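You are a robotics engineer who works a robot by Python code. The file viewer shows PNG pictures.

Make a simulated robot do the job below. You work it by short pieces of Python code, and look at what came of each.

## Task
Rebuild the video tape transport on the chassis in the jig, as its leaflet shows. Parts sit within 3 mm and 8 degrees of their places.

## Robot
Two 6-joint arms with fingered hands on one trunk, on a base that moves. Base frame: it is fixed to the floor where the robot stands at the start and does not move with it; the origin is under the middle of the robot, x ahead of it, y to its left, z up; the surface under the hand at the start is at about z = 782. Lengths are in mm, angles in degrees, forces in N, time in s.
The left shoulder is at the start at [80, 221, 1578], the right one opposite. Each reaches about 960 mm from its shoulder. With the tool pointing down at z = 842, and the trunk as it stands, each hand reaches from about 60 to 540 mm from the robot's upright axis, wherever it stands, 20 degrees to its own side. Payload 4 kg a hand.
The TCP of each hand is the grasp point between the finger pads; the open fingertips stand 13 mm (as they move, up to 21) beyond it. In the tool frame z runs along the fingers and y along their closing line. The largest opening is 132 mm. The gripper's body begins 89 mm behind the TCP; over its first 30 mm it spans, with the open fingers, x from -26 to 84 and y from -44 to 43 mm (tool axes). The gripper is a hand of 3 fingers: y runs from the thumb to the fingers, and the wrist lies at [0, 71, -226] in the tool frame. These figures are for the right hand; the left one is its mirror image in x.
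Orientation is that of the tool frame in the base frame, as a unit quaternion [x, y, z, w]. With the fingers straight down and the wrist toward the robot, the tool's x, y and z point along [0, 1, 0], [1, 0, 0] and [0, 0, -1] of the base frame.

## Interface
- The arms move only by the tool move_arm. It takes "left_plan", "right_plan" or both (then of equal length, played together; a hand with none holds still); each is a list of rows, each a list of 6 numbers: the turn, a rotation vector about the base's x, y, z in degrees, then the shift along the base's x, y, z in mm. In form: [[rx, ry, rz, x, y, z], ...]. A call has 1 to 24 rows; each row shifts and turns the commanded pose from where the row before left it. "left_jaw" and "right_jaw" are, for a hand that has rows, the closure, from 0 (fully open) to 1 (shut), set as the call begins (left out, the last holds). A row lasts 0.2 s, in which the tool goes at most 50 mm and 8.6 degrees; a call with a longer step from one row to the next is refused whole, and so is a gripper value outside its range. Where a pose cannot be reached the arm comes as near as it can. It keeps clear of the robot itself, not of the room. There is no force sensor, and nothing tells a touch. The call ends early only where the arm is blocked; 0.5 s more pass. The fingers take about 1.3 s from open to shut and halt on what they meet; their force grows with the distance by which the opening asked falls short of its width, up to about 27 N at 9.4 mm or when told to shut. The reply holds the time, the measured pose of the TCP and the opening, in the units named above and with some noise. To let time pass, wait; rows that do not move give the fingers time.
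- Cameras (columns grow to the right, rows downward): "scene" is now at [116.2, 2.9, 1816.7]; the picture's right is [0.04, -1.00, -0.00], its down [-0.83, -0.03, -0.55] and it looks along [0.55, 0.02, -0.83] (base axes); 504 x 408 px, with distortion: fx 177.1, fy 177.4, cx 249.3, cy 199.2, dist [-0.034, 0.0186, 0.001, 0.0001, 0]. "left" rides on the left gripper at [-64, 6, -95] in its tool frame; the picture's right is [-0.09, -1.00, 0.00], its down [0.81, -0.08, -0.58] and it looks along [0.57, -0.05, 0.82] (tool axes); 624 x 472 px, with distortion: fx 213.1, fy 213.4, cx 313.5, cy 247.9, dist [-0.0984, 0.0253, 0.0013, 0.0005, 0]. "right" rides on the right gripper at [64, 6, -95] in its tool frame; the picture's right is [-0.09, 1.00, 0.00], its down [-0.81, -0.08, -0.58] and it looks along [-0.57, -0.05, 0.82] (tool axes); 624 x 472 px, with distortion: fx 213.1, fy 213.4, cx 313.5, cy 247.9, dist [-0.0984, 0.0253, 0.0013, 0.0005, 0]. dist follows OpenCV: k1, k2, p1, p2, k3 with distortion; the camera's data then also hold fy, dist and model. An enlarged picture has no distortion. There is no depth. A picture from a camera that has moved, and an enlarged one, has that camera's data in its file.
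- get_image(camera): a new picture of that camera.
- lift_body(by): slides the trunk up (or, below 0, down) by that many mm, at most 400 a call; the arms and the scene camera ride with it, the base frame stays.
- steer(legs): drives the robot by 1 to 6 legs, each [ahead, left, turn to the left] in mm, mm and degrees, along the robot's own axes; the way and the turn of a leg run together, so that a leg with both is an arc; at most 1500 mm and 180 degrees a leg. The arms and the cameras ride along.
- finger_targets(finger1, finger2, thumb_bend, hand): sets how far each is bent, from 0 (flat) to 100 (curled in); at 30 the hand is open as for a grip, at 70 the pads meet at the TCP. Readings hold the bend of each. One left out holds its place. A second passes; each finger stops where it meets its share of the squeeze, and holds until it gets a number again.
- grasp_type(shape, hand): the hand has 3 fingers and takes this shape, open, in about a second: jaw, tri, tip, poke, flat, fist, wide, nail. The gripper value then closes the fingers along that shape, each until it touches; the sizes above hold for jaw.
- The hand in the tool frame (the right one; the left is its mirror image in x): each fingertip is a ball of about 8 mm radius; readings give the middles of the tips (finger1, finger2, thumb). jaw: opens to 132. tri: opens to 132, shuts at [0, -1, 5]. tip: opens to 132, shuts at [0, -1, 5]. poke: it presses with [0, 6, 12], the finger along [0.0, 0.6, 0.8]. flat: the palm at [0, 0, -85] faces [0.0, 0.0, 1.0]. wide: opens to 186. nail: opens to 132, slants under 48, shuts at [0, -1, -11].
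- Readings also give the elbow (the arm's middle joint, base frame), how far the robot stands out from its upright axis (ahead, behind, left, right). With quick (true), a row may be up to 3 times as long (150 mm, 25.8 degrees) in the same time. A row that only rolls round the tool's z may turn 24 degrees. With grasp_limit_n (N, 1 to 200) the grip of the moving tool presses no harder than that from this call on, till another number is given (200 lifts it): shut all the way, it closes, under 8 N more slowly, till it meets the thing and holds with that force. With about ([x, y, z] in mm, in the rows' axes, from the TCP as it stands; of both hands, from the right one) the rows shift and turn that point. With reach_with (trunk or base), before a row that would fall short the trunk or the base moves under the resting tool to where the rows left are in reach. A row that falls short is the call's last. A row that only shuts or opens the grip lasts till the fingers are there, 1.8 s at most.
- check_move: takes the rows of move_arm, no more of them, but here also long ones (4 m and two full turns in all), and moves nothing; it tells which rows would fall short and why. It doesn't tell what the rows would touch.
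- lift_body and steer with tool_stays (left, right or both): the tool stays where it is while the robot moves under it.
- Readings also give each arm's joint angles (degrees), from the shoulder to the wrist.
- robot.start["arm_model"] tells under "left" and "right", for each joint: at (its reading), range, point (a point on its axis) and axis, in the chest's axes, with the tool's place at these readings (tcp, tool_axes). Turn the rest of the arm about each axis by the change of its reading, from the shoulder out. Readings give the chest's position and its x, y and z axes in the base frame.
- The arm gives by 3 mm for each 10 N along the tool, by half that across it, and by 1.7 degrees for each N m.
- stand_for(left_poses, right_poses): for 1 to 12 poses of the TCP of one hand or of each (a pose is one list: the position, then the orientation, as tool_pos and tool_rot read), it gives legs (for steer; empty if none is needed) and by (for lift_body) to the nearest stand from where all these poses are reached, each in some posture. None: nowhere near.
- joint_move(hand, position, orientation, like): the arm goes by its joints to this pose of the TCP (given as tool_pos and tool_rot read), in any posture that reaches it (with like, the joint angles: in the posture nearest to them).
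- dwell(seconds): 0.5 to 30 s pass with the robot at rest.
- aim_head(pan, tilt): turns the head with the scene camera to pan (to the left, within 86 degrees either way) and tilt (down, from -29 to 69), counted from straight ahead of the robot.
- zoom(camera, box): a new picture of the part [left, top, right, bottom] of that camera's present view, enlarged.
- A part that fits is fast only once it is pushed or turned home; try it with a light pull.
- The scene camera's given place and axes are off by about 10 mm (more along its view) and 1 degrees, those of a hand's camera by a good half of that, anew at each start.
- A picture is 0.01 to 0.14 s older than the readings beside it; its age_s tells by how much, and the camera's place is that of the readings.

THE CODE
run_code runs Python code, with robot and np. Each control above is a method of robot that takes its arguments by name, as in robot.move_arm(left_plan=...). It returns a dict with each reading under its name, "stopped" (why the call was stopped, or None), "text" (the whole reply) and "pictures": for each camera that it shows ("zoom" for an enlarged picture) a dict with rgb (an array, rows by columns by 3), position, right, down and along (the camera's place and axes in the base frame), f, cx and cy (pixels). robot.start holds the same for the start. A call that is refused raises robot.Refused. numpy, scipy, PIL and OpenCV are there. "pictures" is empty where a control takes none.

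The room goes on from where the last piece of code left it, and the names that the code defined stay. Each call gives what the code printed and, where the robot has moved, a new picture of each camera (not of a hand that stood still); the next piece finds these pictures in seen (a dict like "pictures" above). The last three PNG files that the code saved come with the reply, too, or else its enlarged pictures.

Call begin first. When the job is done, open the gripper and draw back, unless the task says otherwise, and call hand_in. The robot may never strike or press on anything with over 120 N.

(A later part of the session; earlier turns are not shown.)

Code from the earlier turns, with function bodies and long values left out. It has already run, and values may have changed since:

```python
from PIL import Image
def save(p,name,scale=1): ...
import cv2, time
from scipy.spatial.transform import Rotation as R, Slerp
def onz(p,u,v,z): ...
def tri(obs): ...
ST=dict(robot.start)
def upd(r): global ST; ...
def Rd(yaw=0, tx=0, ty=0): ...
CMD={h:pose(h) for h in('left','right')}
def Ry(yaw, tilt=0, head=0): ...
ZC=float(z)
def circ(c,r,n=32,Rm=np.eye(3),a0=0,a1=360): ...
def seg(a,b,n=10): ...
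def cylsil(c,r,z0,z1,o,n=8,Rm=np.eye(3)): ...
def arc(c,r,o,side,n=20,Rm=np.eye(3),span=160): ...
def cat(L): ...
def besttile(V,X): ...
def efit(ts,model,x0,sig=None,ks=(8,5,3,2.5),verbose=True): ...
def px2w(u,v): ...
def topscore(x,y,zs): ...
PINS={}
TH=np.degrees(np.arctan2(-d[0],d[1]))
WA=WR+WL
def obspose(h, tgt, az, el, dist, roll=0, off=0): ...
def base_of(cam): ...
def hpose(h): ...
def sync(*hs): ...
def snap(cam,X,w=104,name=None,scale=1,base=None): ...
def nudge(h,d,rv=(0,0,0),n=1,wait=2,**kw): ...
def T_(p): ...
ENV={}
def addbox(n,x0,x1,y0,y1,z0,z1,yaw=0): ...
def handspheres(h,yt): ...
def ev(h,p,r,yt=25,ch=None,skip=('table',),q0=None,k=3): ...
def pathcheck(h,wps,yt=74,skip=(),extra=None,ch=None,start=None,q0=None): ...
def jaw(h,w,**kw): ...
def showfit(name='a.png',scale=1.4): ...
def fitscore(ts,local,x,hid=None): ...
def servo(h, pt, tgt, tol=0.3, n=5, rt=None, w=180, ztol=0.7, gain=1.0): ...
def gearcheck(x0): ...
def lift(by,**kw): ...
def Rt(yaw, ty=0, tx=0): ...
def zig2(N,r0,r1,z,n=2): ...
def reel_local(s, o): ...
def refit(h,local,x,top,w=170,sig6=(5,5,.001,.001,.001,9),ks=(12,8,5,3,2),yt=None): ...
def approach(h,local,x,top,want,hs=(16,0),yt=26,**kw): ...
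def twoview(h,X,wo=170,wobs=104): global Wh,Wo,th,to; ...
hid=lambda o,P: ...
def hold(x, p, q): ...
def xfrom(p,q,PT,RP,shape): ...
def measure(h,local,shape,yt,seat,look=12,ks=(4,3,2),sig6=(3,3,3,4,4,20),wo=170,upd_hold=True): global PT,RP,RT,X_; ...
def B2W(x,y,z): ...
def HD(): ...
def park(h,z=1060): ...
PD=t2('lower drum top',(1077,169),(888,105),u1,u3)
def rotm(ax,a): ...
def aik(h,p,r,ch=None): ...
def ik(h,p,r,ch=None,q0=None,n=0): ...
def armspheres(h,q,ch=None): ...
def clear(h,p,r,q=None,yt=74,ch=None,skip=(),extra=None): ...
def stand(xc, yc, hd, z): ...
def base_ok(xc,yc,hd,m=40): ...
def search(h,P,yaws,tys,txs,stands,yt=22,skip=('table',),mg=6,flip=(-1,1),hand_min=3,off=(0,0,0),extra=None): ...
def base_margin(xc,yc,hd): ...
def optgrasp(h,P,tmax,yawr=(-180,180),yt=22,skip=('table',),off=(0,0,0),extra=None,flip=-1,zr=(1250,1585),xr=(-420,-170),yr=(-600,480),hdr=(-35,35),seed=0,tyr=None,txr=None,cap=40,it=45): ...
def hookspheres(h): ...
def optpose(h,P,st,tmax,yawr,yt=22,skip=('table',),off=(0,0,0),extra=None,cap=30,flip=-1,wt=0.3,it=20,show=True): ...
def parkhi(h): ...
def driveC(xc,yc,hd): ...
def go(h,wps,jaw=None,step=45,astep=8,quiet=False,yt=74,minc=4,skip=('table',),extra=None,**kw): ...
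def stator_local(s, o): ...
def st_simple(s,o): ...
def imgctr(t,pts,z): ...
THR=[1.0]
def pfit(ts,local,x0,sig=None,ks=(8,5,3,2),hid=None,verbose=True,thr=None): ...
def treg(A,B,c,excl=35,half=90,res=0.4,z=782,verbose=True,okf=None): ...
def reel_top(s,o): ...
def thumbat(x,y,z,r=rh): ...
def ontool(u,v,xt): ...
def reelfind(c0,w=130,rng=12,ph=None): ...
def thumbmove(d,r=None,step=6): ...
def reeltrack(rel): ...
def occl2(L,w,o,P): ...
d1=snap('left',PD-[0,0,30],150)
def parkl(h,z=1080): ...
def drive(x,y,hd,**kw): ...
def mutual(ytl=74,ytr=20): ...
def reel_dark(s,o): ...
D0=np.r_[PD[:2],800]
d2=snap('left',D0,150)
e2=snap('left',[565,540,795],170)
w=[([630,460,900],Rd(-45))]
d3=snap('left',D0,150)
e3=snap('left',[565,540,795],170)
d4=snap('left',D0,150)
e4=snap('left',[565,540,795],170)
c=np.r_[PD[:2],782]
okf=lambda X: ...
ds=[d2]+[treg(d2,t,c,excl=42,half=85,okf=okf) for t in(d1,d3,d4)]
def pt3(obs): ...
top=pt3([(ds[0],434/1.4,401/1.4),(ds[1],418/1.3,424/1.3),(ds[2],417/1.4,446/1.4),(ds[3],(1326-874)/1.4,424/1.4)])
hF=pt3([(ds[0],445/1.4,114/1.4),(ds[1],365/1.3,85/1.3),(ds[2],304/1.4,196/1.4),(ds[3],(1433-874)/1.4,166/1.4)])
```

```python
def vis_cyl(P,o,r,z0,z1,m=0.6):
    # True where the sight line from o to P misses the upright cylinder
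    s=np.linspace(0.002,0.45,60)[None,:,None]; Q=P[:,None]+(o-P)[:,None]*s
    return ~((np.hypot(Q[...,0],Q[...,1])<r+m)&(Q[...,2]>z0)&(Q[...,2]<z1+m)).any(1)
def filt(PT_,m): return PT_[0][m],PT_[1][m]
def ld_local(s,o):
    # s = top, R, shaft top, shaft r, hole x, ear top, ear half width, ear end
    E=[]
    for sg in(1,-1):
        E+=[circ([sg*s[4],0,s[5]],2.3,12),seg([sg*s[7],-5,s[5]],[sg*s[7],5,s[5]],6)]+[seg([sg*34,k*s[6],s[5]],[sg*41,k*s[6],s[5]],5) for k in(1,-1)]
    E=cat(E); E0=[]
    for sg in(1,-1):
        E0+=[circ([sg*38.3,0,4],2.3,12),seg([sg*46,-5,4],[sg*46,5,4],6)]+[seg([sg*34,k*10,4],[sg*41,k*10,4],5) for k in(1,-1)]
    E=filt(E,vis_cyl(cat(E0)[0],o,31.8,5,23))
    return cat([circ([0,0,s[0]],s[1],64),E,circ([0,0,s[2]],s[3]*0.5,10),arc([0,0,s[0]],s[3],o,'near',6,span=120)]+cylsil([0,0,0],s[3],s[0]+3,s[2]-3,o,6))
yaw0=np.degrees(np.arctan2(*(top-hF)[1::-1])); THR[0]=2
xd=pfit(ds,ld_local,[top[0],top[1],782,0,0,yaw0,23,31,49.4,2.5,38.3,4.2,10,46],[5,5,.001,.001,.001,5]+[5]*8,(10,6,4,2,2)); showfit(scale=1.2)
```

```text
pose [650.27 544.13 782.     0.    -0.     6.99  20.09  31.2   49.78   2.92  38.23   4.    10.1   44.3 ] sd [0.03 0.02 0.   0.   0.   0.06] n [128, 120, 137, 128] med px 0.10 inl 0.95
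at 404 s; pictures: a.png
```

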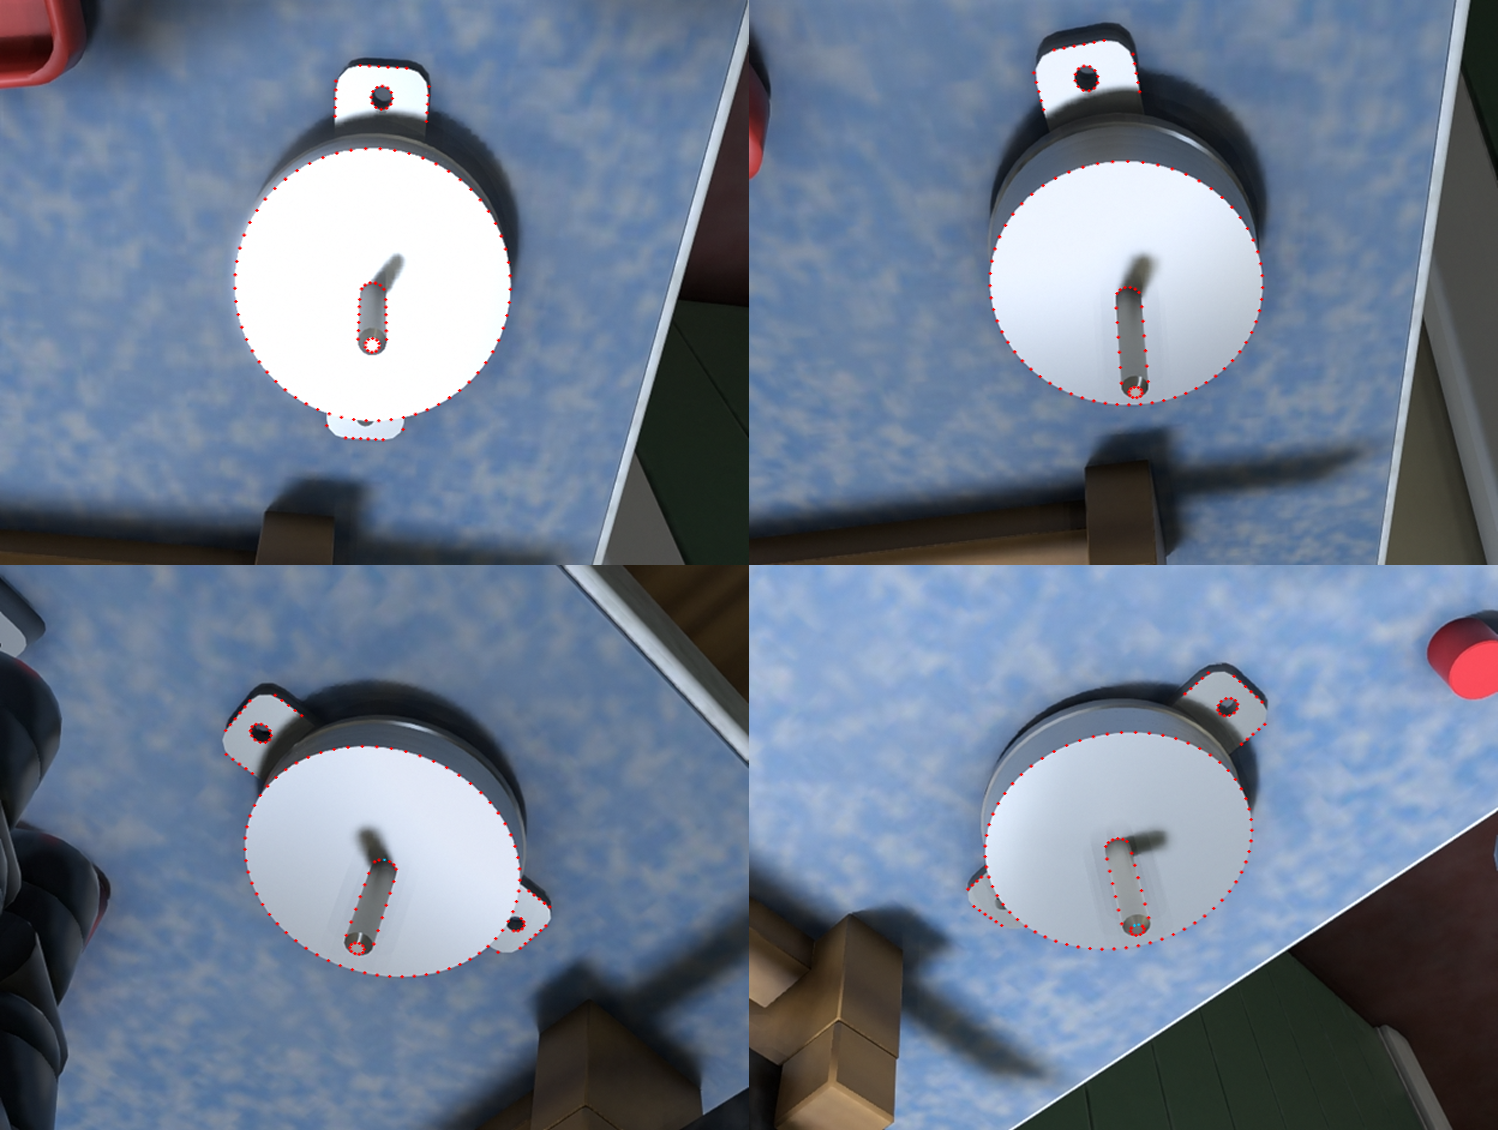

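```python
DS=xd[6:].copy()*1.002
b=base_of('left'); tc=[T_(onz(b,u,v,800)) for u,v in((290,21),(390,107),(335,183),(241,121))]; print(np.array(tc))
PG=onz(e2,229,175,789); PC=onz(e2,393,266,794); print('guide',PG,T_(PG),'cap',PC,T_(PC))
c=np.mean(tc,0); e=tc[2]-tc[1]; e2_=tc[1]-tc[0]; addbox('rtray',c[0]-np.linalg.norm(e)/2-2,c[0]+np.linalg.norm(e)/2+2,c[1]-np.linalg.norm(e2_)/2-2,c[1]+np.linalg.norm(e2_)/2+2,782,802,yaw=np.degrees(np.arctan2(e[1],e[0])))
c=T_(PG); addbox('guideL',c[0]-16,c[0]+16,c[1]-9,c[1]+9,782,816); c=T_(PC); addbox('cap',c[0]-8,c[0]+8,c[1]-8,c[1]+8,782,797)
for n in('gLB','gLF','gRB','gRF','drumB','drumF','armF','headL','headR'):
    c=T_(PINS[n][:3]); addbox('pin'+n,c[0]-1.6,c[0]+1.6,c[1]-1.6,c[1]+1.6,ZC,c[2])
DSEAT=np.r_[(PINS['drumB'][:2]+PINS['drumF'][:2])/2,ZC]
for rel in (-30,-45):
    print(rel,ev('left',np.r_[xd[:2],802.5],Rd(xd[5]-90+rel),yt=48,skip=('table','ldrum'),k=4))
    print(rel,ev('left',DSEAT+[0,0,20.5],Rd(TH-90+rel),yt=44,skip=('table','jig'),k=4,ch=stand(-440,30,0,1578)))
```

```text
[[-33.8  609.8  800.  ]
 [-51.21 702.45 800.  ]
 [ 24.23 717.4  800.  ]
 [ 41.73 621.4  800.  ]]
guide [553.13 515.3  789.  ] [-34.31 762.76 789.  ] cap [564.89 563.98 794.  ] [-19.25 810.52 794.  ]
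-30 ([14, 6, 0, 58, -44, -45, -104], [(13.9, 'rtray', 'finger'), (39.1, 'guideL', 'finger'), (44.7, 'panel', 'palm'), (53.6, 'rackL', 'finger')])
-30 ([-54, 6, 0, 65, -36, -90, -60], [(1.6, 'capstan', 'finger'), (2.8, 'pingRF', 'finger'), (3.7, 'pingLB', 'finger'), (13.5, 'motor', 'finger')])
-45 ([16, 4, 0, 61, -36, -36, -123], [(11.8, 'rtray', 'finger'), (27.0, 'guideL', 'finger'), (38.4, 'panel', 'finger'), (40.6, 'rackL', 'finger')])
-45 ([-54, 3, 0, 68, -40, -82, -71], [(0.1, 'capstan', 'finger'), (12.9, 'pindrumF', 'finger'), (14.2, 'pingLB', 'finger'), (14.4, 'pingRF', 'finger')])
at 404 s; pictures: none, as the robot has not moved
```

```python
x_,y_=px2w(277,521); zs=np.arange(ZC+15,ZC+45,0.5); z_=zs[topscore(x_,y_,zs).argmax()]
ts=[t for t in (besttile(V,[x_,y_,z_]) for V in WA) if t is not None]
f=efit(ts,lambda x,o:cat(cylsil([x[0],x[1],0],x[3],ZC+10,x[2]-2.5,o,8)+[circ([x[0],x[1],x[2]],x[4],16)]),[x_,y_,z_,1.7,1.0],ks=(6,4,3,2)); c=T_(f[:3]); print(c)
addbox('capstan',c[0]-2,c[0]+2,c[1]-2,c[1]+2,ZC,c[2]); addbox('capbase',c[0]-5,c[0]+5,c[1]-5,c[1]+5,ZC,ZC+5)
for rel in (-38,-45,-52): print(rel,ev('left',DSEAT+[0,0,20.5],Rd(TH-90+rel),yt=44,skip=('table','jig'),k=4,ch=stand(-440,30,0,1578)))
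```

```text
fit [ 589.32 -190.12  845.74    1.71    0.8 ] sd [0.02 0.02 0.06 0.02 0.02] n 597 med px 0.13 inl 0.95
[-46.47  56.53 845.74]
-38 ([-54, 4, 0, 67, -38, -86, -66], [(8.6, 'capstan', 'finger'), (8.9, 'pingRF', 'finger'), (9.0, 'pingLB', 'finger'), (15.8, 'capbase', 'finger')])
-45 ([-54, 3, 0, 68, -40, -82, -71], [(9.0, 'capstan', 'finger'), (12.9, 'pindrumF', 'finger'), (14.2, 'pingLB', 'finger'), (14.4, 'pingRF', 'finger')])
-52 ([-54, 1, 0, 70, -41, -78, -76], [(8.3, 'pindrumF', 'finger'), (12.2, 'capstan', 'finger'), (17.6, 'pindrumB', 'finger'), (18.3, 'capbase', 'finger')])
at 404 s; pictures: none, as the robot has not moved
```

```python
rg=Rd(xd[5]-90-47); sync('left'); jaw('left',78)
go('left',[([640,520,900],Rd(-90)),(np.r_[xd[:2],870],rg)],yt=48)
xd=np.r_[xd[:6],DS]
xd,p,q,pt=approach('left',ld_local,xd,20.1,[0,0.9,-0.2],hs=(22,0),yt=47,sig6=(5,5,2,.001,.001,3),w=230,ks=(14,8,5,3,2)); showfit(); print(p)
```

```text
ask 78 w 78.3 [[-11.9, 47.5, 4.8], [12.2, 46.9, 5.3], [0.4, -48.2, 4.8]]
left at [651.01 544.8  870.47] err [0.74 0.67 0.47] [-0.44  0.01  0.08] w 78.4 q [17, -2, 0, 80, -26, -46, -137] t 408.6
   clearance (21.0, 'ldrum', 'finger')
pose [652.91 542.89 782.6   -0.    -0.     6.97  20.13  31.27  49.88   2.92  38.3    4.01  10.12  44.39] sd [0.07 0.07 0.21 0.   0.   0.16] n [125] med px 0.11 inl 0.98
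 top in tool [ 2.35 -0.16 67.79]
pose [651.29 542.87 782.33   0.    -0.     6.98  20.13  31.27  49.88   2.92  38.3    4.01  10.12  44.39] sd [0.06 0.05 0.12 0.   0.   0.12] n [123] med px 0.10 inl 0.97
 top in tool [-0.53  0.47 20.55]
pose [650.98 541.59 782.72   0.    -0.     6.83  20.13  31.27  49.88   2.92  38.3    4.01  10.12  44.39] sd [0.05 0.05 0.1  0.   0.   0.11] n [119] med px 0.13 inl 0.95
 top in tool [ 0.58  1.01 -0.22]
[651.19 542.73 802.58]
at 412 s; pictures: scene, left, a.png
```

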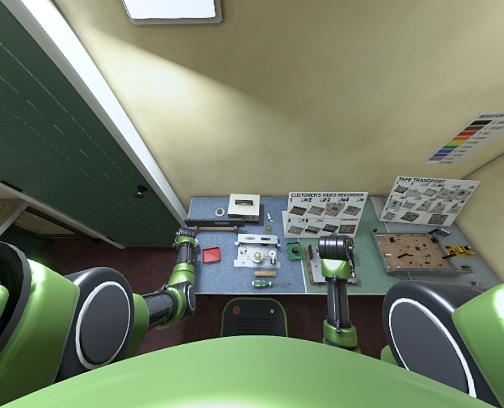

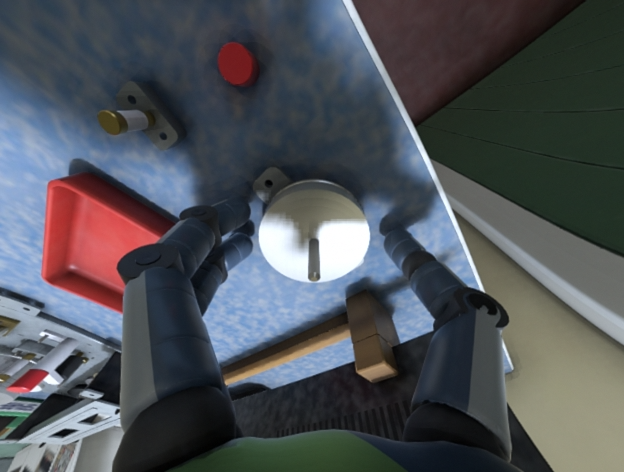

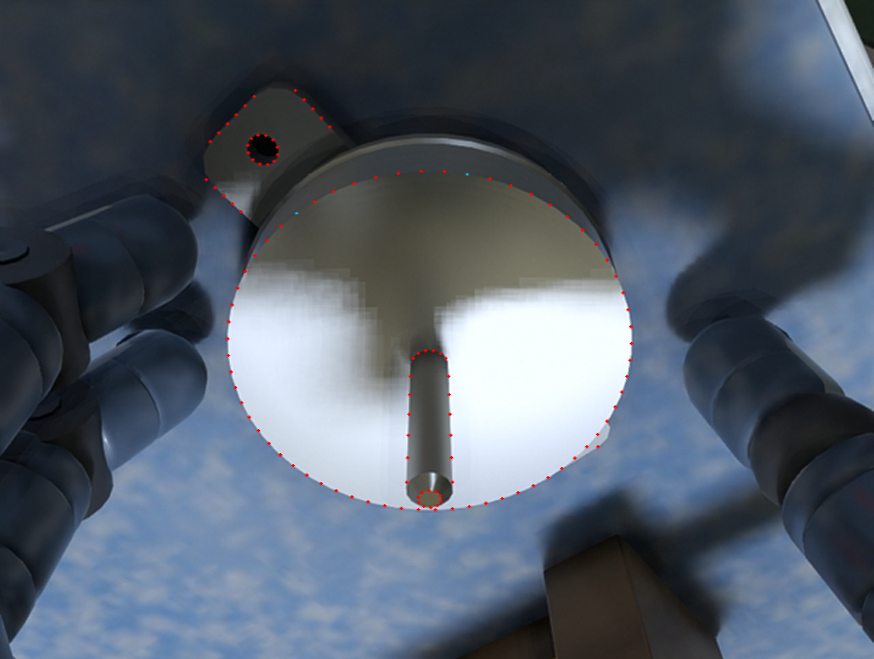

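```python
import inspect
jaw('left',68,grasp_limit_n=12)
xd,p,q,pt=refit('left',ld_local,xd,DS[0],yt=40); print(xd[:6])
jaw('left',62)
xd,p,q,pt=refit('left',ld_local,xd,DS[0],yt=38); print(xd[:6]); showfit('a.png',1.3)
```

```text
ask 68 w 68.4 [[-11.4, 42.3, 4.9], [11.9, 42.8, 5.0], [-0.9, -42.7, 4.5]]
pose [651.09 541.61 782.72   0.    -0.     6.83  20.13  31.27  49.88   2.92  38.3    4.01  10.12  44.39] sd [0.03 0.03 0.   0.   0.   0.1 ] n [114] med px 0.17 inl 0.97
 top in tool [ 0.56  0.84 -0.34]
[651.09 541.61 782.72   0.    -0.     6.83]
ask 62 w 61.5 [[-11.8, 38.8, 5.1], [11.5, 38.7, 4.8], [-0.5, -40.6, 3.9]]
pose [651.79 542.66 782.72   0.    -0.     6.8   20.13  31.27  49.88   2.92  38.3    4.01  10.12  44.39] sd [0.03 0.03 0.   0.   0.   0.1 ] n [110] med px 0.18 inl 0.94
 top in tool [ 0.43 -0.56 -0.35]
[651.79 542.66 782.72   0.    -0.     6.8 ]
at 413 s; pictures: scene, left, a.png
```

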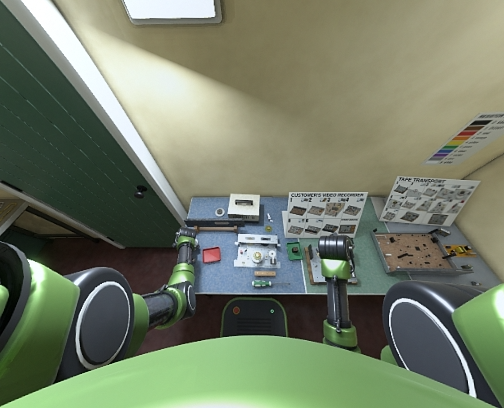

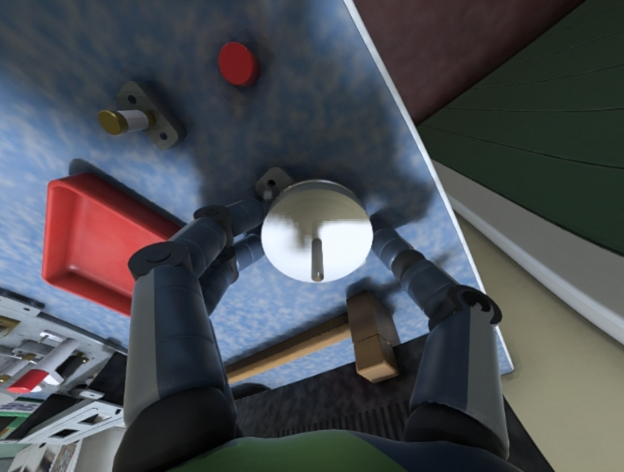

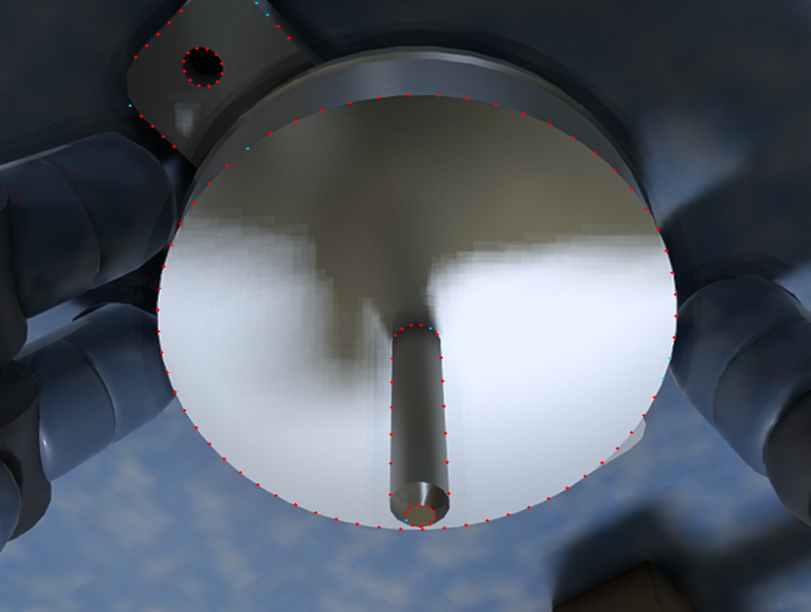

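```python
jaw('left',55,grasp_limit_n=13)
xd,p,q,pt=refit('left',ld_local,xd,DS[0],yt=38,sig6=(3,3,1,2,2,5)); print(xd[:6])
PT,RP=hold(xd,p,q); print(PT,RP.as_rotvec(degrees=True))
nudge('left',np.array([0,0,14.]),n=3)
p,q=hpose('left'); x0=xfrom(p,q,PT,RP,DS)
xd,p,q,pt=refit('left',ld_local,x0,DS[0],yt=38,sig6=(3,3,3,3,3,5)); print(xd[:6],x0[:6]); showfit('a.png',1.3); print(ST['left_gripper_width'])
```

```text
ask 55 w 55.6 [[-11.3, 35.0, 4.8], [13.1, 36.8, 5.1], [0.7, -36.3, 4.1]]
pose [651.82 542.85 782.85   0.06   0.     6.78  20.13  31.27  49.88   2.92  38.3    4.01  10.12  44.39] sd [0.06 0.06 0.08 0.1  0.1  0.11] n [111] med px 0.16 inl 0.94
 top in tool [ 0.33 -0.58 -0.48]
[651.82 542.85 782.85   0.06   0.     6.78]
[ 0.24 -0.72 19.65] [-164.51   71.92   -0.11]
pose [654.23 545.24 794.98  -0.11  -0.17   6.72  20.13  31.27  49.88   2.92  38.3    4.01  10.12  44.39] sd [0.06 0.06 0.08 0.11 0.1  0.13] n [106] med px 0.17 inl 0.95
 top in tool [ 0.35 -0.74  0.49]
[654.23 545.24 794.98  -0.11  -0.17   6.72] [654.06 545.2  795.95   0.09  -0.02   6.79]
55.5
at 416 s; pictures: scene, left, a.png
```

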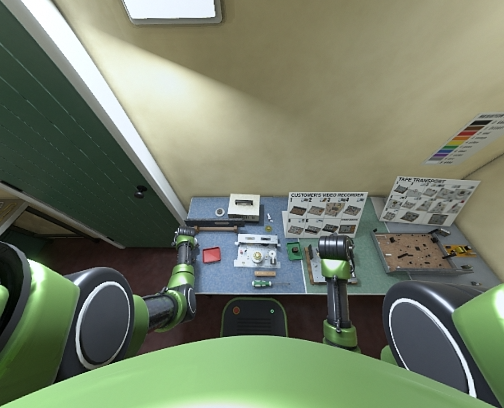

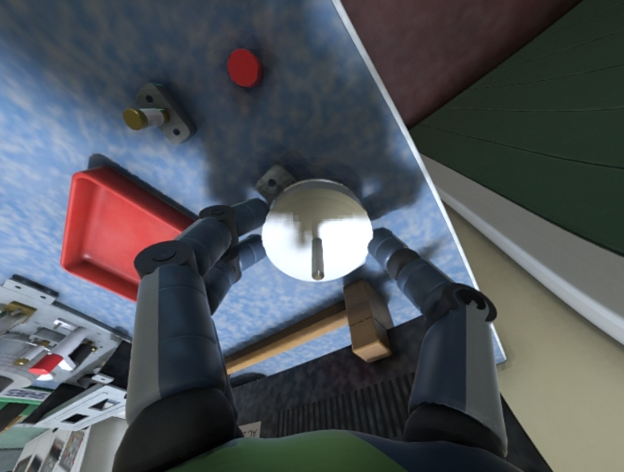

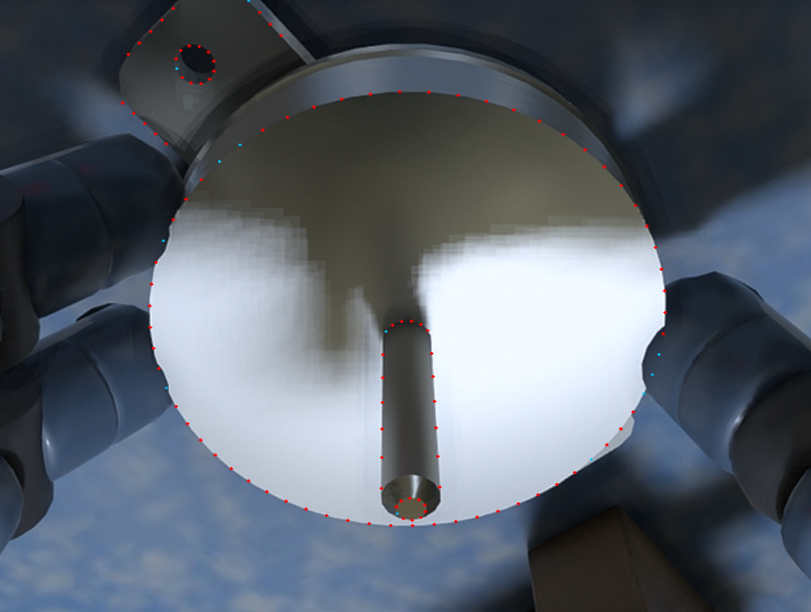

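```python
for i in range(2):
    upd(robot.dwell(seconds=3))
    xd,p,q,pt=refit('left',ld_local,xd,DS[0],yt=38,sig6=(3,3,3,3,3,5),ks=(5,3,2)); print(ST['left_gripper_width'],ST['left_fingertips'])
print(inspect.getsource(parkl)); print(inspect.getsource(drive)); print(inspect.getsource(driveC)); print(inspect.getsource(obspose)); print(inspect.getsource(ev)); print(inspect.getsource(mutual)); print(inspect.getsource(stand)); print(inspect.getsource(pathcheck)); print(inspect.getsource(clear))
for k,v in (ENV.items() if isinstance(ENV,dict) else enumerate(ENV)): print(k,v)
```

```text
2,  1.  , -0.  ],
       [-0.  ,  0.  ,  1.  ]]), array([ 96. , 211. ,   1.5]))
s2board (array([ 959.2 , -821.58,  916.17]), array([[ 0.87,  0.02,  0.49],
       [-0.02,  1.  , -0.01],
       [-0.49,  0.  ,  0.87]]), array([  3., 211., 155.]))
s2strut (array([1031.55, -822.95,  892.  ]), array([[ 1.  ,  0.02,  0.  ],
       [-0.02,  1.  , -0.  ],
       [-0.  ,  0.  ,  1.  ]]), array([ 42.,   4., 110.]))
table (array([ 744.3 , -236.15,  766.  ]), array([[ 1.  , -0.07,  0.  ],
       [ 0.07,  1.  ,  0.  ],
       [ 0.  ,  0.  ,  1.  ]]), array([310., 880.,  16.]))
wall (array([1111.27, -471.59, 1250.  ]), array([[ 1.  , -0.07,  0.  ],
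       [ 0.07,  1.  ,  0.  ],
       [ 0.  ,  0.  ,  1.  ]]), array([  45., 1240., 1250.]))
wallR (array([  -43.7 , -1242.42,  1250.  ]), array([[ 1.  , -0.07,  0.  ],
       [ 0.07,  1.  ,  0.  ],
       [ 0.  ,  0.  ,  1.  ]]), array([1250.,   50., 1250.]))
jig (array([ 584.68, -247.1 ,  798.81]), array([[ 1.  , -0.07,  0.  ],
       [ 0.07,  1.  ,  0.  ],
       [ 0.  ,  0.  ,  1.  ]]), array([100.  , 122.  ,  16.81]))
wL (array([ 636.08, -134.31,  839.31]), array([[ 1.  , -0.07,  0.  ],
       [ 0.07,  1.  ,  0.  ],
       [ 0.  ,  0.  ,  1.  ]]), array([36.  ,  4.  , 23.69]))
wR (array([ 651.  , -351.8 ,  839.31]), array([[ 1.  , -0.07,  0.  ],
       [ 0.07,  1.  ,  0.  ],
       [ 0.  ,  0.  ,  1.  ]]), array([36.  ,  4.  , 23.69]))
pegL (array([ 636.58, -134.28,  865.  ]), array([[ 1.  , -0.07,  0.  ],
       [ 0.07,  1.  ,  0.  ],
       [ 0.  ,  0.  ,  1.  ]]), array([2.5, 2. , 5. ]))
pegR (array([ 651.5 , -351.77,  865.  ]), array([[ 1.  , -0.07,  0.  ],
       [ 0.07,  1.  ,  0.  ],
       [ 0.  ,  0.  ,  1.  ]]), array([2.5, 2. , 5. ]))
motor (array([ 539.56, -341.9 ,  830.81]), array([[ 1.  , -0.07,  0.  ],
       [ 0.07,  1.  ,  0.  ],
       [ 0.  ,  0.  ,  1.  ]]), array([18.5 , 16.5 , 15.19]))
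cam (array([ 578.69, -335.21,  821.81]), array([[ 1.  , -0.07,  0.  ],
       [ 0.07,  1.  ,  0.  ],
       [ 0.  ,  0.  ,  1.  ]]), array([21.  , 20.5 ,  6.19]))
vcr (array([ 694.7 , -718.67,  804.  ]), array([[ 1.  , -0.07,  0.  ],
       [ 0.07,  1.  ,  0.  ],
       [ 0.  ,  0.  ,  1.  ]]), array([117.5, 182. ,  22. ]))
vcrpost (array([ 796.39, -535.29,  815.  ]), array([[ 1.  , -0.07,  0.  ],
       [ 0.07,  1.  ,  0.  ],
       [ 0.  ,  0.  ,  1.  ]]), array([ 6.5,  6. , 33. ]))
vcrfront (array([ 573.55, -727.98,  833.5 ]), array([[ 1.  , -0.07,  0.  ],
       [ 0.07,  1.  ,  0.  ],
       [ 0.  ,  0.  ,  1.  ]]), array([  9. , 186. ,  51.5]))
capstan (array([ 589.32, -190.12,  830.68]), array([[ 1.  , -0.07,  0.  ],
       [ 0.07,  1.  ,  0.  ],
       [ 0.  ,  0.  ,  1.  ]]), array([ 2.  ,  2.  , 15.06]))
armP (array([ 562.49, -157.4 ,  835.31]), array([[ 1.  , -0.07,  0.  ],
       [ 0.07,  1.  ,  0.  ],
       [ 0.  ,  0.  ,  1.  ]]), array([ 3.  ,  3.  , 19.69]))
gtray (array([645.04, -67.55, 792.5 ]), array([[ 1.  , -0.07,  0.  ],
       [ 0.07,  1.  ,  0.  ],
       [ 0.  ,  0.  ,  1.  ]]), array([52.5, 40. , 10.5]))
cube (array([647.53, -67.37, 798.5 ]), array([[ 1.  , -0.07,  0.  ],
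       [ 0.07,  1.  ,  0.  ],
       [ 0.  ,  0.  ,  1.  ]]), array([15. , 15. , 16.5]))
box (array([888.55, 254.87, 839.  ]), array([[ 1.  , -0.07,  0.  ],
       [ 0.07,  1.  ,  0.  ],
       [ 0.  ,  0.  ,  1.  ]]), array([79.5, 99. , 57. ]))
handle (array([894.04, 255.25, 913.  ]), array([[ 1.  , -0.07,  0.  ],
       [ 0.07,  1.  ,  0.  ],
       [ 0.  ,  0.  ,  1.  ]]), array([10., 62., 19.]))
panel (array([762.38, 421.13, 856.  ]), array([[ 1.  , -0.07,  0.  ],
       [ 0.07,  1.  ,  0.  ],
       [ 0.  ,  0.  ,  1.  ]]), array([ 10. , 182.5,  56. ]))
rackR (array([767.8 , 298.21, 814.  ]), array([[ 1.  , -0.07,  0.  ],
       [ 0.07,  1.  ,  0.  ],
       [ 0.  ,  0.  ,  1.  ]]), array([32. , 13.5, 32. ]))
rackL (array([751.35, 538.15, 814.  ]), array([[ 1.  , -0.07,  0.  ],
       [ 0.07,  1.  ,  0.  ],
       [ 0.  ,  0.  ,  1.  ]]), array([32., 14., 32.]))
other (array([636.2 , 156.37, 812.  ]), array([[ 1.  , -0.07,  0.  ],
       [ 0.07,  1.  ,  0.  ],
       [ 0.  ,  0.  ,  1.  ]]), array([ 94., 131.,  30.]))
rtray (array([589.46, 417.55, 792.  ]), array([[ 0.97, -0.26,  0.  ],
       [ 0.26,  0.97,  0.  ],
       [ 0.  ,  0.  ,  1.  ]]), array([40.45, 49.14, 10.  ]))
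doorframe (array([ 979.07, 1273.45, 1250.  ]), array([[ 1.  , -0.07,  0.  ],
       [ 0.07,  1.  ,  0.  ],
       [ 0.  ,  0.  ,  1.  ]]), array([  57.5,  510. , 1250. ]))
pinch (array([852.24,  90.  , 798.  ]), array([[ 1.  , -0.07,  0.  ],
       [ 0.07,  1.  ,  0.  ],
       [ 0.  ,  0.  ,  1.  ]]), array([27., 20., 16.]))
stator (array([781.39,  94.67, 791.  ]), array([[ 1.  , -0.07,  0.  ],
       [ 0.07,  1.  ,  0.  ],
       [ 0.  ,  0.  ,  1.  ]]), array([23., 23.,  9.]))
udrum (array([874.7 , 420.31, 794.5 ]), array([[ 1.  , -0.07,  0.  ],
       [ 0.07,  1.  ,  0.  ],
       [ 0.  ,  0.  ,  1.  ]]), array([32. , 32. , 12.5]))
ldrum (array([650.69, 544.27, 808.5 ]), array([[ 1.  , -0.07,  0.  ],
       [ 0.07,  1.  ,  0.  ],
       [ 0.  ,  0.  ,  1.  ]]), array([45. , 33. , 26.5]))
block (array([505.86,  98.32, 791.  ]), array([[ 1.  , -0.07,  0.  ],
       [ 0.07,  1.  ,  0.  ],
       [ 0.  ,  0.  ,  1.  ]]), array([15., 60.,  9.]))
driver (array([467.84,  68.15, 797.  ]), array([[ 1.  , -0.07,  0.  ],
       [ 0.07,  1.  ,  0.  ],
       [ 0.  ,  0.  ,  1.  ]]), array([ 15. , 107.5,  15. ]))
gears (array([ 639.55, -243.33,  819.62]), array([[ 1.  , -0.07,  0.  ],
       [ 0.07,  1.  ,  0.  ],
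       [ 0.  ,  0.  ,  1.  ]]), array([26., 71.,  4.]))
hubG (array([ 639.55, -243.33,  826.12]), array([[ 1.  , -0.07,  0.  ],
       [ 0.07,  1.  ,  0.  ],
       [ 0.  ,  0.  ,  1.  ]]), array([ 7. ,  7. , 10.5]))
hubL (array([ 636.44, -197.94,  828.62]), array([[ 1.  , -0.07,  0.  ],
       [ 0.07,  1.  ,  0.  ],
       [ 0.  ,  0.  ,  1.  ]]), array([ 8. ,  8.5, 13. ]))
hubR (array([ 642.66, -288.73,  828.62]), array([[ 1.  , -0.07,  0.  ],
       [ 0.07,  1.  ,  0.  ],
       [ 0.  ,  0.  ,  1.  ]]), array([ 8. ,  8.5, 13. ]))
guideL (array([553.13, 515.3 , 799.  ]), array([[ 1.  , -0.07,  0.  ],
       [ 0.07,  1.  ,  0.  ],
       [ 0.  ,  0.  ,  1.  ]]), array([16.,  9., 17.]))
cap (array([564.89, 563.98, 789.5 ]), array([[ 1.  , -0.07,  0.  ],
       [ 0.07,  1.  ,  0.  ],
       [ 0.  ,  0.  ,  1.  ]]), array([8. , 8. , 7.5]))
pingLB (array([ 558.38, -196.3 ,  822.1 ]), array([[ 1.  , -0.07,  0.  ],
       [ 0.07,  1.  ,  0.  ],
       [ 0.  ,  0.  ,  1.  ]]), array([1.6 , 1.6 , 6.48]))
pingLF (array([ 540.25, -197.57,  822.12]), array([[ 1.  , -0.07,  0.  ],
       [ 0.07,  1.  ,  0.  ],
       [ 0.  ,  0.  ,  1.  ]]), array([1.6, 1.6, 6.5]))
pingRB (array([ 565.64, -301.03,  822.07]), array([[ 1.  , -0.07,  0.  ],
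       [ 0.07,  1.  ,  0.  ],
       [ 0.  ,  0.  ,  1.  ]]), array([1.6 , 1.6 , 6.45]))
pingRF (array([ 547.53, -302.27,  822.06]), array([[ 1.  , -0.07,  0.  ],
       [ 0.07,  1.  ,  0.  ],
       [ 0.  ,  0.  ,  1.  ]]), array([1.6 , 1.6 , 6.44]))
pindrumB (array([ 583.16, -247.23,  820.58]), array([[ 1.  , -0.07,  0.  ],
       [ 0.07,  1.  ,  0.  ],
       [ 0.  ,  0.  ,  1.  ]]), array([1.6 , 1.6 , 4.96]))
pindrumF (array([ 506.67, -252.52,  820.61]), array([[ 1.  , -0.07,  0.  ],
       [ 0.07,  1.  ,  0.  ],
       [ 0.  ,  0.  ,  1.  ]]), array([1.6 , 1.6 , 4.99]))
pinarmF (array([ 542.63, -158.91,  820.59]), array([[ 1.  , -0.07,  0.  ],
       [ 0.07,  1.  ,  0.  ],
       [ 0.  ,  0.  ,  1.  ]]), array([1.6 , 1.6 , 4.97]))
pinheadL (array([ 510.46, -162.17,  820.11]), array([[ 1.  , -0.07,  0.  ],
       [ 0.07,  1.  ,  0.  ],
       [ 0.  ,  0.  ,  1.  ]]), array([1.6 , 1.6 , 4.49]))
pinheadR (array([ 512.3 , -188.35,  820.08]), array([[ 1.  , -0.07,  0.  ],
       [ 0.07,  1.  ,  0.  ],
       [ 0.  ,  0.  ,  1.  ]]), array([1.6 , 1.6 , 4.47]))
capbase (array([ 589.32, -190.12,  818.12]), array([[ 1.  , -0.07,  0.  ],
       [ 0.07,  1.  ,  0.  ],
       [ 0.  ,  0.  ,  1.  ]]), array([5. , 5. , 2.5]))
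at 422 s; pictures: scene, 1503_zoom.png, 1506_zoom.png
```

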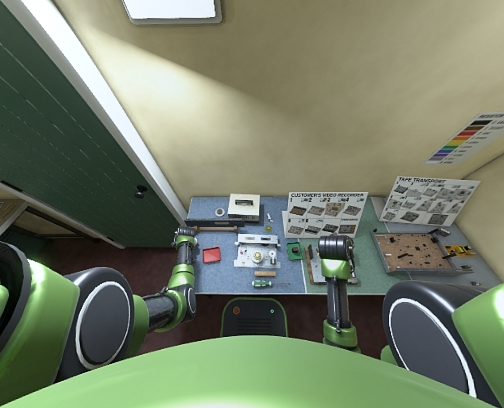

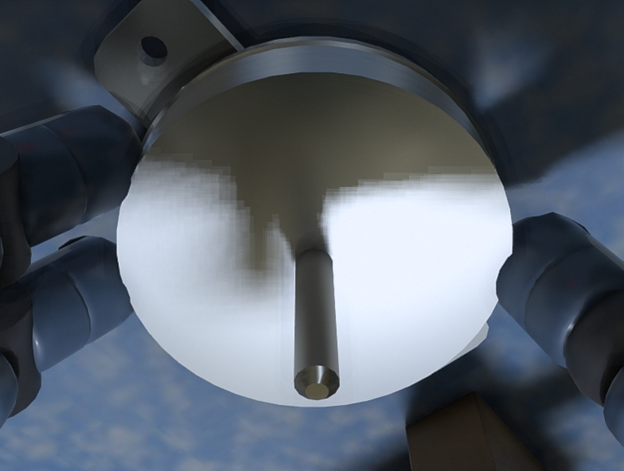

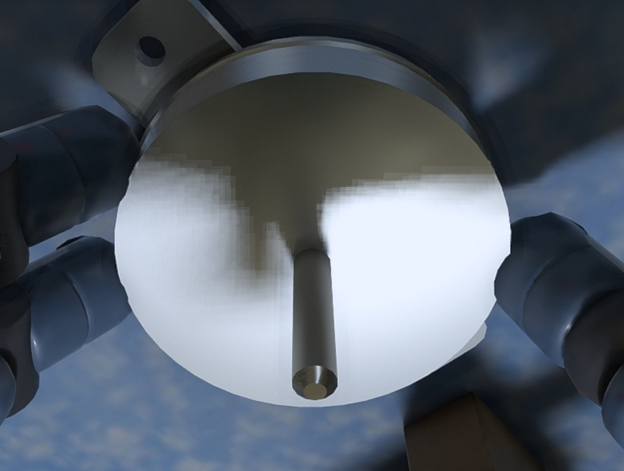

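```python
xd,p,q,pt=refit('left',ld_local,xd,DS[0],yt=38,sig6=(3,3,3,3,3,5),ks=(5,3,2)); print(ST['left_gripper_width'],ST['left_fingertips'])
PT,RP=hold(xd,p,q)
```

```text
pose [654.56 545.38 794.67  -0.23  -0.56   6.65  20.13  31.27  49.88   2.92  38.3    4.01  10.12  44.39] sd [0.07 0.06 0.09 0.11 0.11 0.13] n [108] med px 0.18 inl 0.96
 top in tool [ 0.3  -0.95  0.7 ]
55.8 [[-12.0, 35.8, 5.9], [13.1, 36.8, 5.1], [0.5, -37.5, 4.4]]
at 422 s; pictures: 1509_zoom.png
```

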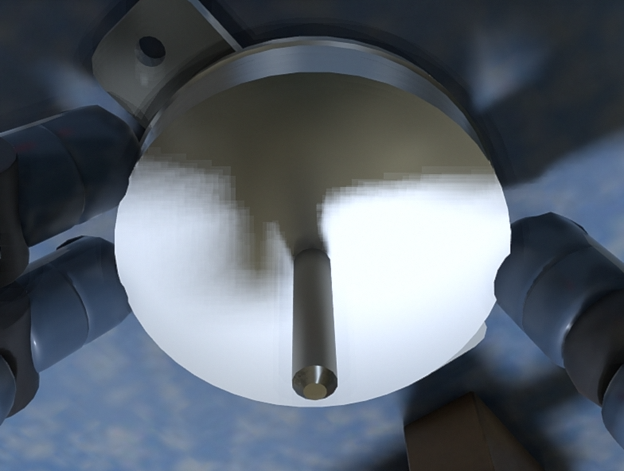

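```python
jaw('left',51,grasp_limit_n=18)
for i in range(3):
    xd,p,q,pt=refit('left',ld_local,xd,DS[0],yt=38,sig6=(3,3,3,3,3,5),ks=(5,3,2)); print(ST['time_s'],ST['left_gripper_width'],ST['left_fingertips'])
    if i<2: upd(robot.dwell(seconds=5))
PT,RP=hold(xd,p,q); showfit('a.png',1.2)
# plan the placing stand
for (xc,yc,hd) in [(-440,30,0),(-420,0,0),(-420,-40,0),(-460,0,0),(-440,-60,0)]:
    ch=stand(xc,yc,hd,1578)
    print((xc,yc,hd),ev('left',DSEAT+[0,0,22],Rd(TH-137),38,ch,skip=('table','jig','ldrum')))
    for az in (40,48,60):
        po,ro=obspose('right',DSEAT+[0,0,12],az,22,300,10)
        print('    ',az,po,ev('right',po,ro,20,ch))
```

```text
ask 51 w 54.2 [[-11.5, 34.8, 4.9], [11.7, 36.2, 4.7], [0.4, -35.2, 3.7]]
pose [654.23 545.21 795.24   0.19  -0.27   6.51  20.13  31.27  49.88   2.92  38.3    4.01  10.12  44.39] sd [0.07 0.06 0.09 0.1  0.1  0.13] n [104] med px 0.19 inl 0.96
 top in tool [ 0.33 -0.56  0.12]
423.1 54.2 [[-11.5, 34.8, 4.9], [11.7, 36.2, 4.7], [0.4, -35.2, 3.7]]
pose [654.2  545.38 795.34   0.38   0.23   6.55  20.13  31.27  49.88   2.92  38.3    4.01  10.12  44.39] sd [0.06 0.06 0.09 0.11 0.1  0.13] n [106] med px 0.20 inl 0.94
 top in tool [ 0.37 -0.73  0.03]
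428.1 55.0 [[-11.5, 34.8, 4.9], [11.7, 36.2, 4.7], [-0.9, -36.3, 3.5]]
pose [654.21 545.38 795.34   0.38   0.23   6.55  20.13  31.27  49.88   2.92  38.3    4.01  10.12  44.39] sd [0.06 0.06 0.08 0.1  0.1  0.13] n [106] med px 0.16 inl 0.96
 top in tool [ 0.38 -0.73  0.03]
433.1 55.0 [[-11.5, 34.8, 4.9], [11.7, 36.2, 4.7], [-0.9, -36.3, 3.5]]
(-440, 30, 0) ([-54, 2, 0, 69, -40, -81, -73], [(8.2, 'pindrumF', 'finger'), (14.3, 'capstan', 'finger'), (15.1, 'pingRF', 'finger')])
     40 [ 406.58 -357.26  898.37] ([-98, -43, 0, 107, -40, -88, -4], [(95.4, 'jig', 'finger'), (102.1, 'motor', 'finger'), (141.6, 'pindrumF', 'finger')])
     48 [ 422.87 -375.47  898.37] ([-62, -48, 0, 108, -54, -56, -29], [(85.1, 'jig', 'finger'), (89.3, 'motor', 'finger'), (129.7, 'cam', 'finger')])
     60 [ 451.65 -398.1   898.37] ([26, -44, 0, 107, 44, -30, 169], [(74.3, 'motor', 'finger'), (76.4, 'jig', 'finger'), (110.3, 'vcrfront', 'finger')])
(-420, 0, 0) ([-54, -3, 0, 76, -40, -81, -73], [(8.2, 'pindrumF', 'finger'), (14.3, 'capstan', 'finger'), (15.1, 'pingRF', 'finger')])
     40 [ 406.58 -357.26  898.37] None
     48 [ 422.87 -375.47  898.37] ([-98, -44, 0, 107, -43, -82, -9], [(85.1, 'jig', 'finger'), (89.3, 'motor', 'finger'), (129.7, 'cam', 'finger')])
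     60 [ 451.65 -398.1   898.37] ([-7, -47, 0, 107, -10, -16, -117], [(74.3, 'motor', 'finger'), (76.4, 'jig', 'finger'), (110.3, 'vcrfront', 'finger')])
(-420, -40, 0) ([-50, -8, 0, 81, -41, -78, -77], [(8.2, 'pindrumF', 'finger'), (14.3, 'capstan', 'finger'), (15.1, 'pingRF', 'finger')])
     40 [ 406.58 -357.26  898.37] ([-102, -34, 0, 104, -38, -95, -5], [(95.4, 'jig', 'finger'), (102.1, 'motor', 'finger'), (141.6, 'pindrumF', 'finger')])
     48 [ 422.87 -375.47  898.37] ([-95, -39, 0, 106, -44, -83, -14], [(85.1, 'jig', 'finger'), (89.3, 'motor', 'finger'), (129.7, 'cam', 'finger')])
     60 [ 451.65 -398.1   898.37] ([-53, -44, 0, 107, -52, -44, -46], [(74.3, 'motor', 'finger'), (76.4, 'jig', 'finger'), (110.3, 'vcrfront', 'finger')])
(-460, 0, 0) ([-49, 1, 0, 71, -41, -78, -77], [(8.2, 'pindrumF', 'finger'), (14.3, 'capstan', 'finger'), (15.1, 'pingRF', 'finger')])
     40 [ 406.58 -357.26  898.37] ([-83, -40, 0, 106, -45, -80, -16], [(95.4, 'jig', 'finger'), (102.1, 'motor', 'finger'), (141.6, 'pindrumF', 'finger')])
     48 [ 422.87 -375.47  898.37] ([-59, -43, 0, 107, -52, -57, -35], [(85.1, 'jig', 'finger'), (89.3, 'motor', 'finger'), (129.7, 'cam', 'finger')])
     60 [ 451.65 -398.1   898.37] ([-3, -42, 0, 107, -1, -20, -129], [(74.3, 'motor', 'finger'), (76.4, 'jig', 'finger'), (110.3, 'vcrfront', 'finger')])
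(-440, -60, 0) ([-44, -8, 0, 81, -42, -75, -81], [(8.2, 'pindrumF', 'finger'), (14.3, 'capstan', 'finger'), (15.1, 'pingRF', 'finger')])
     40 [ 406.58 -357.26  898.37] ([-93, -31, 0, 103, -42, -91, -12], [(95.4, 'jig', 'finger'), (102.1, 'motor', 'finger'), (141.6, 'pindrumF', 'finger')])
     48 [ 422.87 -375.47  898.37] ([-84, -36, 0, 105, -47, -77, -22], [(85.1, 'jig', 'finger'), (89.3, 'motor', 'finger'), (129.7, 'cam', 'finger')])
     60 [ 451.65 -398.1   898.37] ([-50, -41, 0, 106, -49, -44, -52], [(74.3, 'motor', 'finger'), (76.4, 'jig', 'finger'), (110.3, 'vcrfront', 'finger')])
at 433 s; pictures: scene, a.png
```

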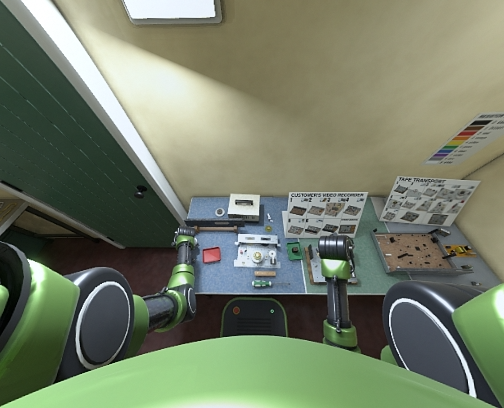

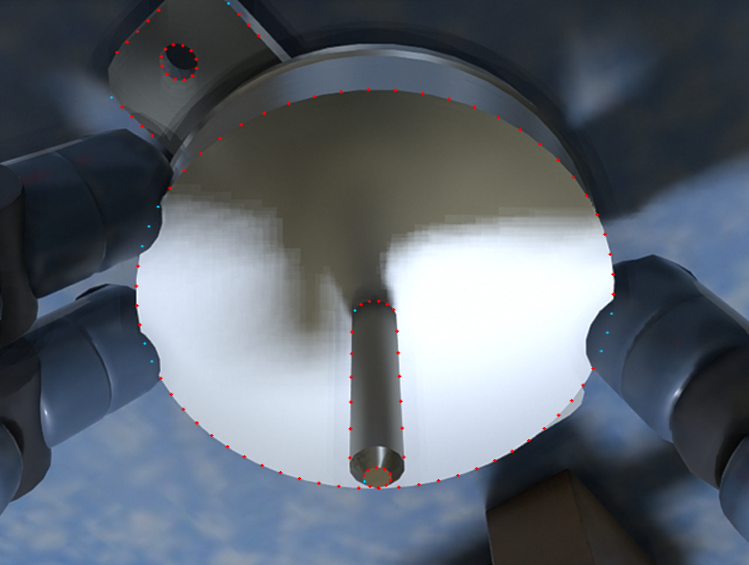

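```python
ENV.pop('ldrum',None)
sync('left'); p,q=CMD['left']
ex=np.array([[0,0,10,33.]])
go('left',[(p+[0,0,50],None),(p+[-20,-10,130],None),(B2W(350,290,1020),None)],yt=38,step=30,extra=ex,minc=-30)
p,q=hpose('left'); x0=xfrom(p,q,PT,RP,DS)
xd,p,q,pt=refit('left',ld_local,x0,DS[0],yt=38,sig6=(3,3,3,3,3,5),ks=(5,3,2))
print(CMD['right'][0],ST['left_joint angles'])
driveC(-450,-30,0)
p,q=hpose('left'); x0=xfrom(p,q,PT,RP,DS)
xd,p,q,pt=refit('left',ld_local,x0,DS[0],yt=38,sig6=(3,3,3,3,3,5),ks=(5,3,2)); PT,RP=hold(xd,p,q); showfit('a.png',1.2)
```

```text
left at [ 536.18  456.73 1020.57] err [ 0.14 -0.    0.57] [ 0.1  -0.15  0.02] w 54.9 q [5, -25, 0, 126, -26, -70, -137] t 435.6
   clearance (32.1, 'rackL', 'load')
pose [ 536.91  457.25 1000.33    0.55    0.14    6.48   20.13   31.27   49.88    2.92   38.3     4.01   10.12   44.39] sd [0.06 0.07 0.09 0.1  0.1  0.17] n [105] med px 0.18 inl 0.99
 top in tool [ 0.37 -0.75  0.1 ]
[ 564.66 -131.65 1077.72] [5.3, -24.8, 0.0, 125.5, -26.2, -70.4, -137.0]
base [192.5, -306.6, 4.2] t 438.6 L [ 521.61   12.07 1020.34] R [ 559.33 -573.59 1078.27]
pose [ 522.25   12.5  1000.04    0.33    0.44    7.26   20.13   31.27   49.88    2.92   38.3     4.01   10.12   44.39] sd [0.06 0.06 0.08 0.1  0.09 0.16] n [106] med px 0.20 inl 0.94
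 top in tool [ 0.41 -0.74  0.16]
at 439 s; pictures: scene, right, left, a.png
```

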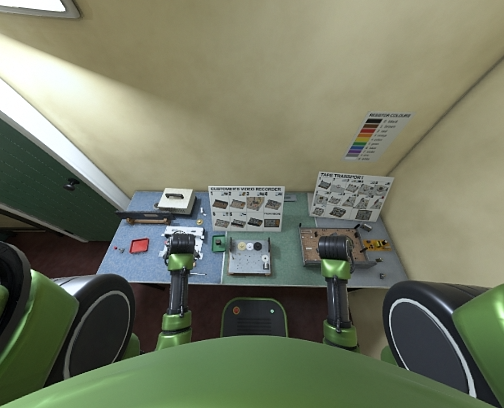

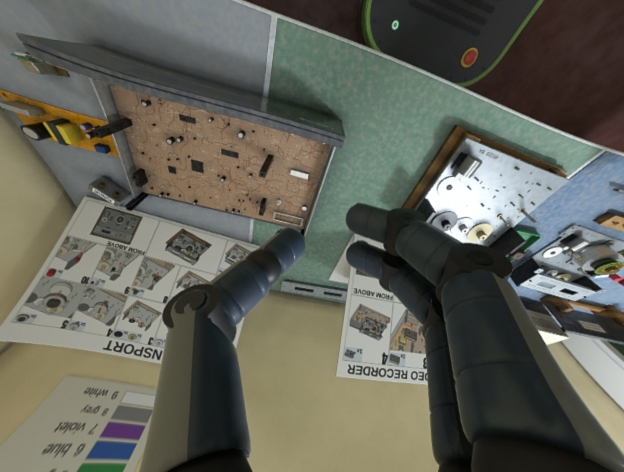

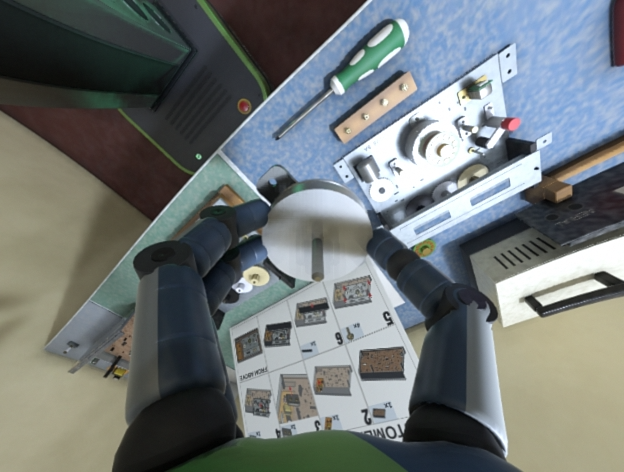

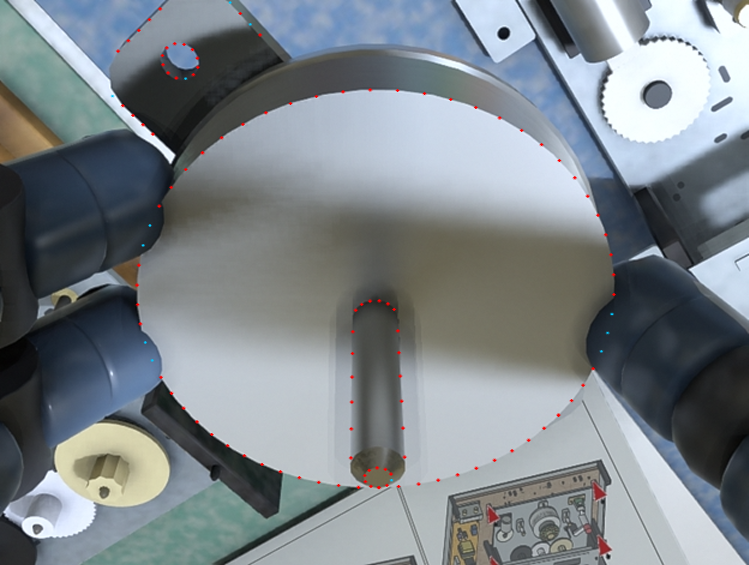

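```python
def wantrot(yaw): return R.from_euler('z',yaw,degrees=True)*RP.inv()
RT=wantrot(TH)
pt=DSEAT+[0,0,45]-RT.apply(PT)
print(pt,RT.as_quat(),Rd(TH-137).as_quat())
go('left',[([540,-120,1000],RT),(pt+[0,0,50],RT),(pt,RT)],yt=38,step=35,extra=ex)
po,ro=obspose('right',DSEAT+[0,0,12],48,22,300,10)
wp=[([470,-470,1000],Ry(120,25,30)),(po,ro)]
print(pathcheck('right',wp,20,('table',)))
# mutual clearance at the end
def mutual2(hs):
    out=[]
    for h,p,r,yt in hs:
        q=ik(h,p,r,None,q0=ST[h+'_joint angles'])[0]
        L=handspheres(h,yt)[:45]; A_,r_=armspheres(h,q); out.append((np.vstack([p+r.apply(L[:,:3]),A_]),np.r_[L[:,3],r_]))
    return (np.linalg.norm(out[0][0][:,None]-out[1][0][None],axis=2)-out[0][1][:,None]-out[1][1][None]).min()
print(mutual2([('left',pt,RT,38),('right',po,ro,20)]),mutual2([('left',pt-[0,0,45],RT,38),('right',po,ro,20)]),mutual2([('left',pt,RT,38),('right',np.array(wp[0][0],float),wp[0][1],20)]))
```

```text
[ 544.11 -250.14  880.91] [-0.93  0.37 -0.01 -0.01] [ 0.93 -0.37  0.    0.  ]
left at [ 545.21 -252.    881.72] err [ 1.1  -1.87  0.81] [ 0.06 -0.11 -0.07] w 54.9 q [-47, -7, 0, 88, -40, -82, -84] t 442.0
   clearance (22.3, 'jig', 'load')
[((131.8, 'vcrfront', 'finger'), 12), ((85.1, 'jig', 'finger'), 20)]
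91.84014274227368 86.90817962263347 95.91456153953197
at 442 s; pictures: scene, left
```

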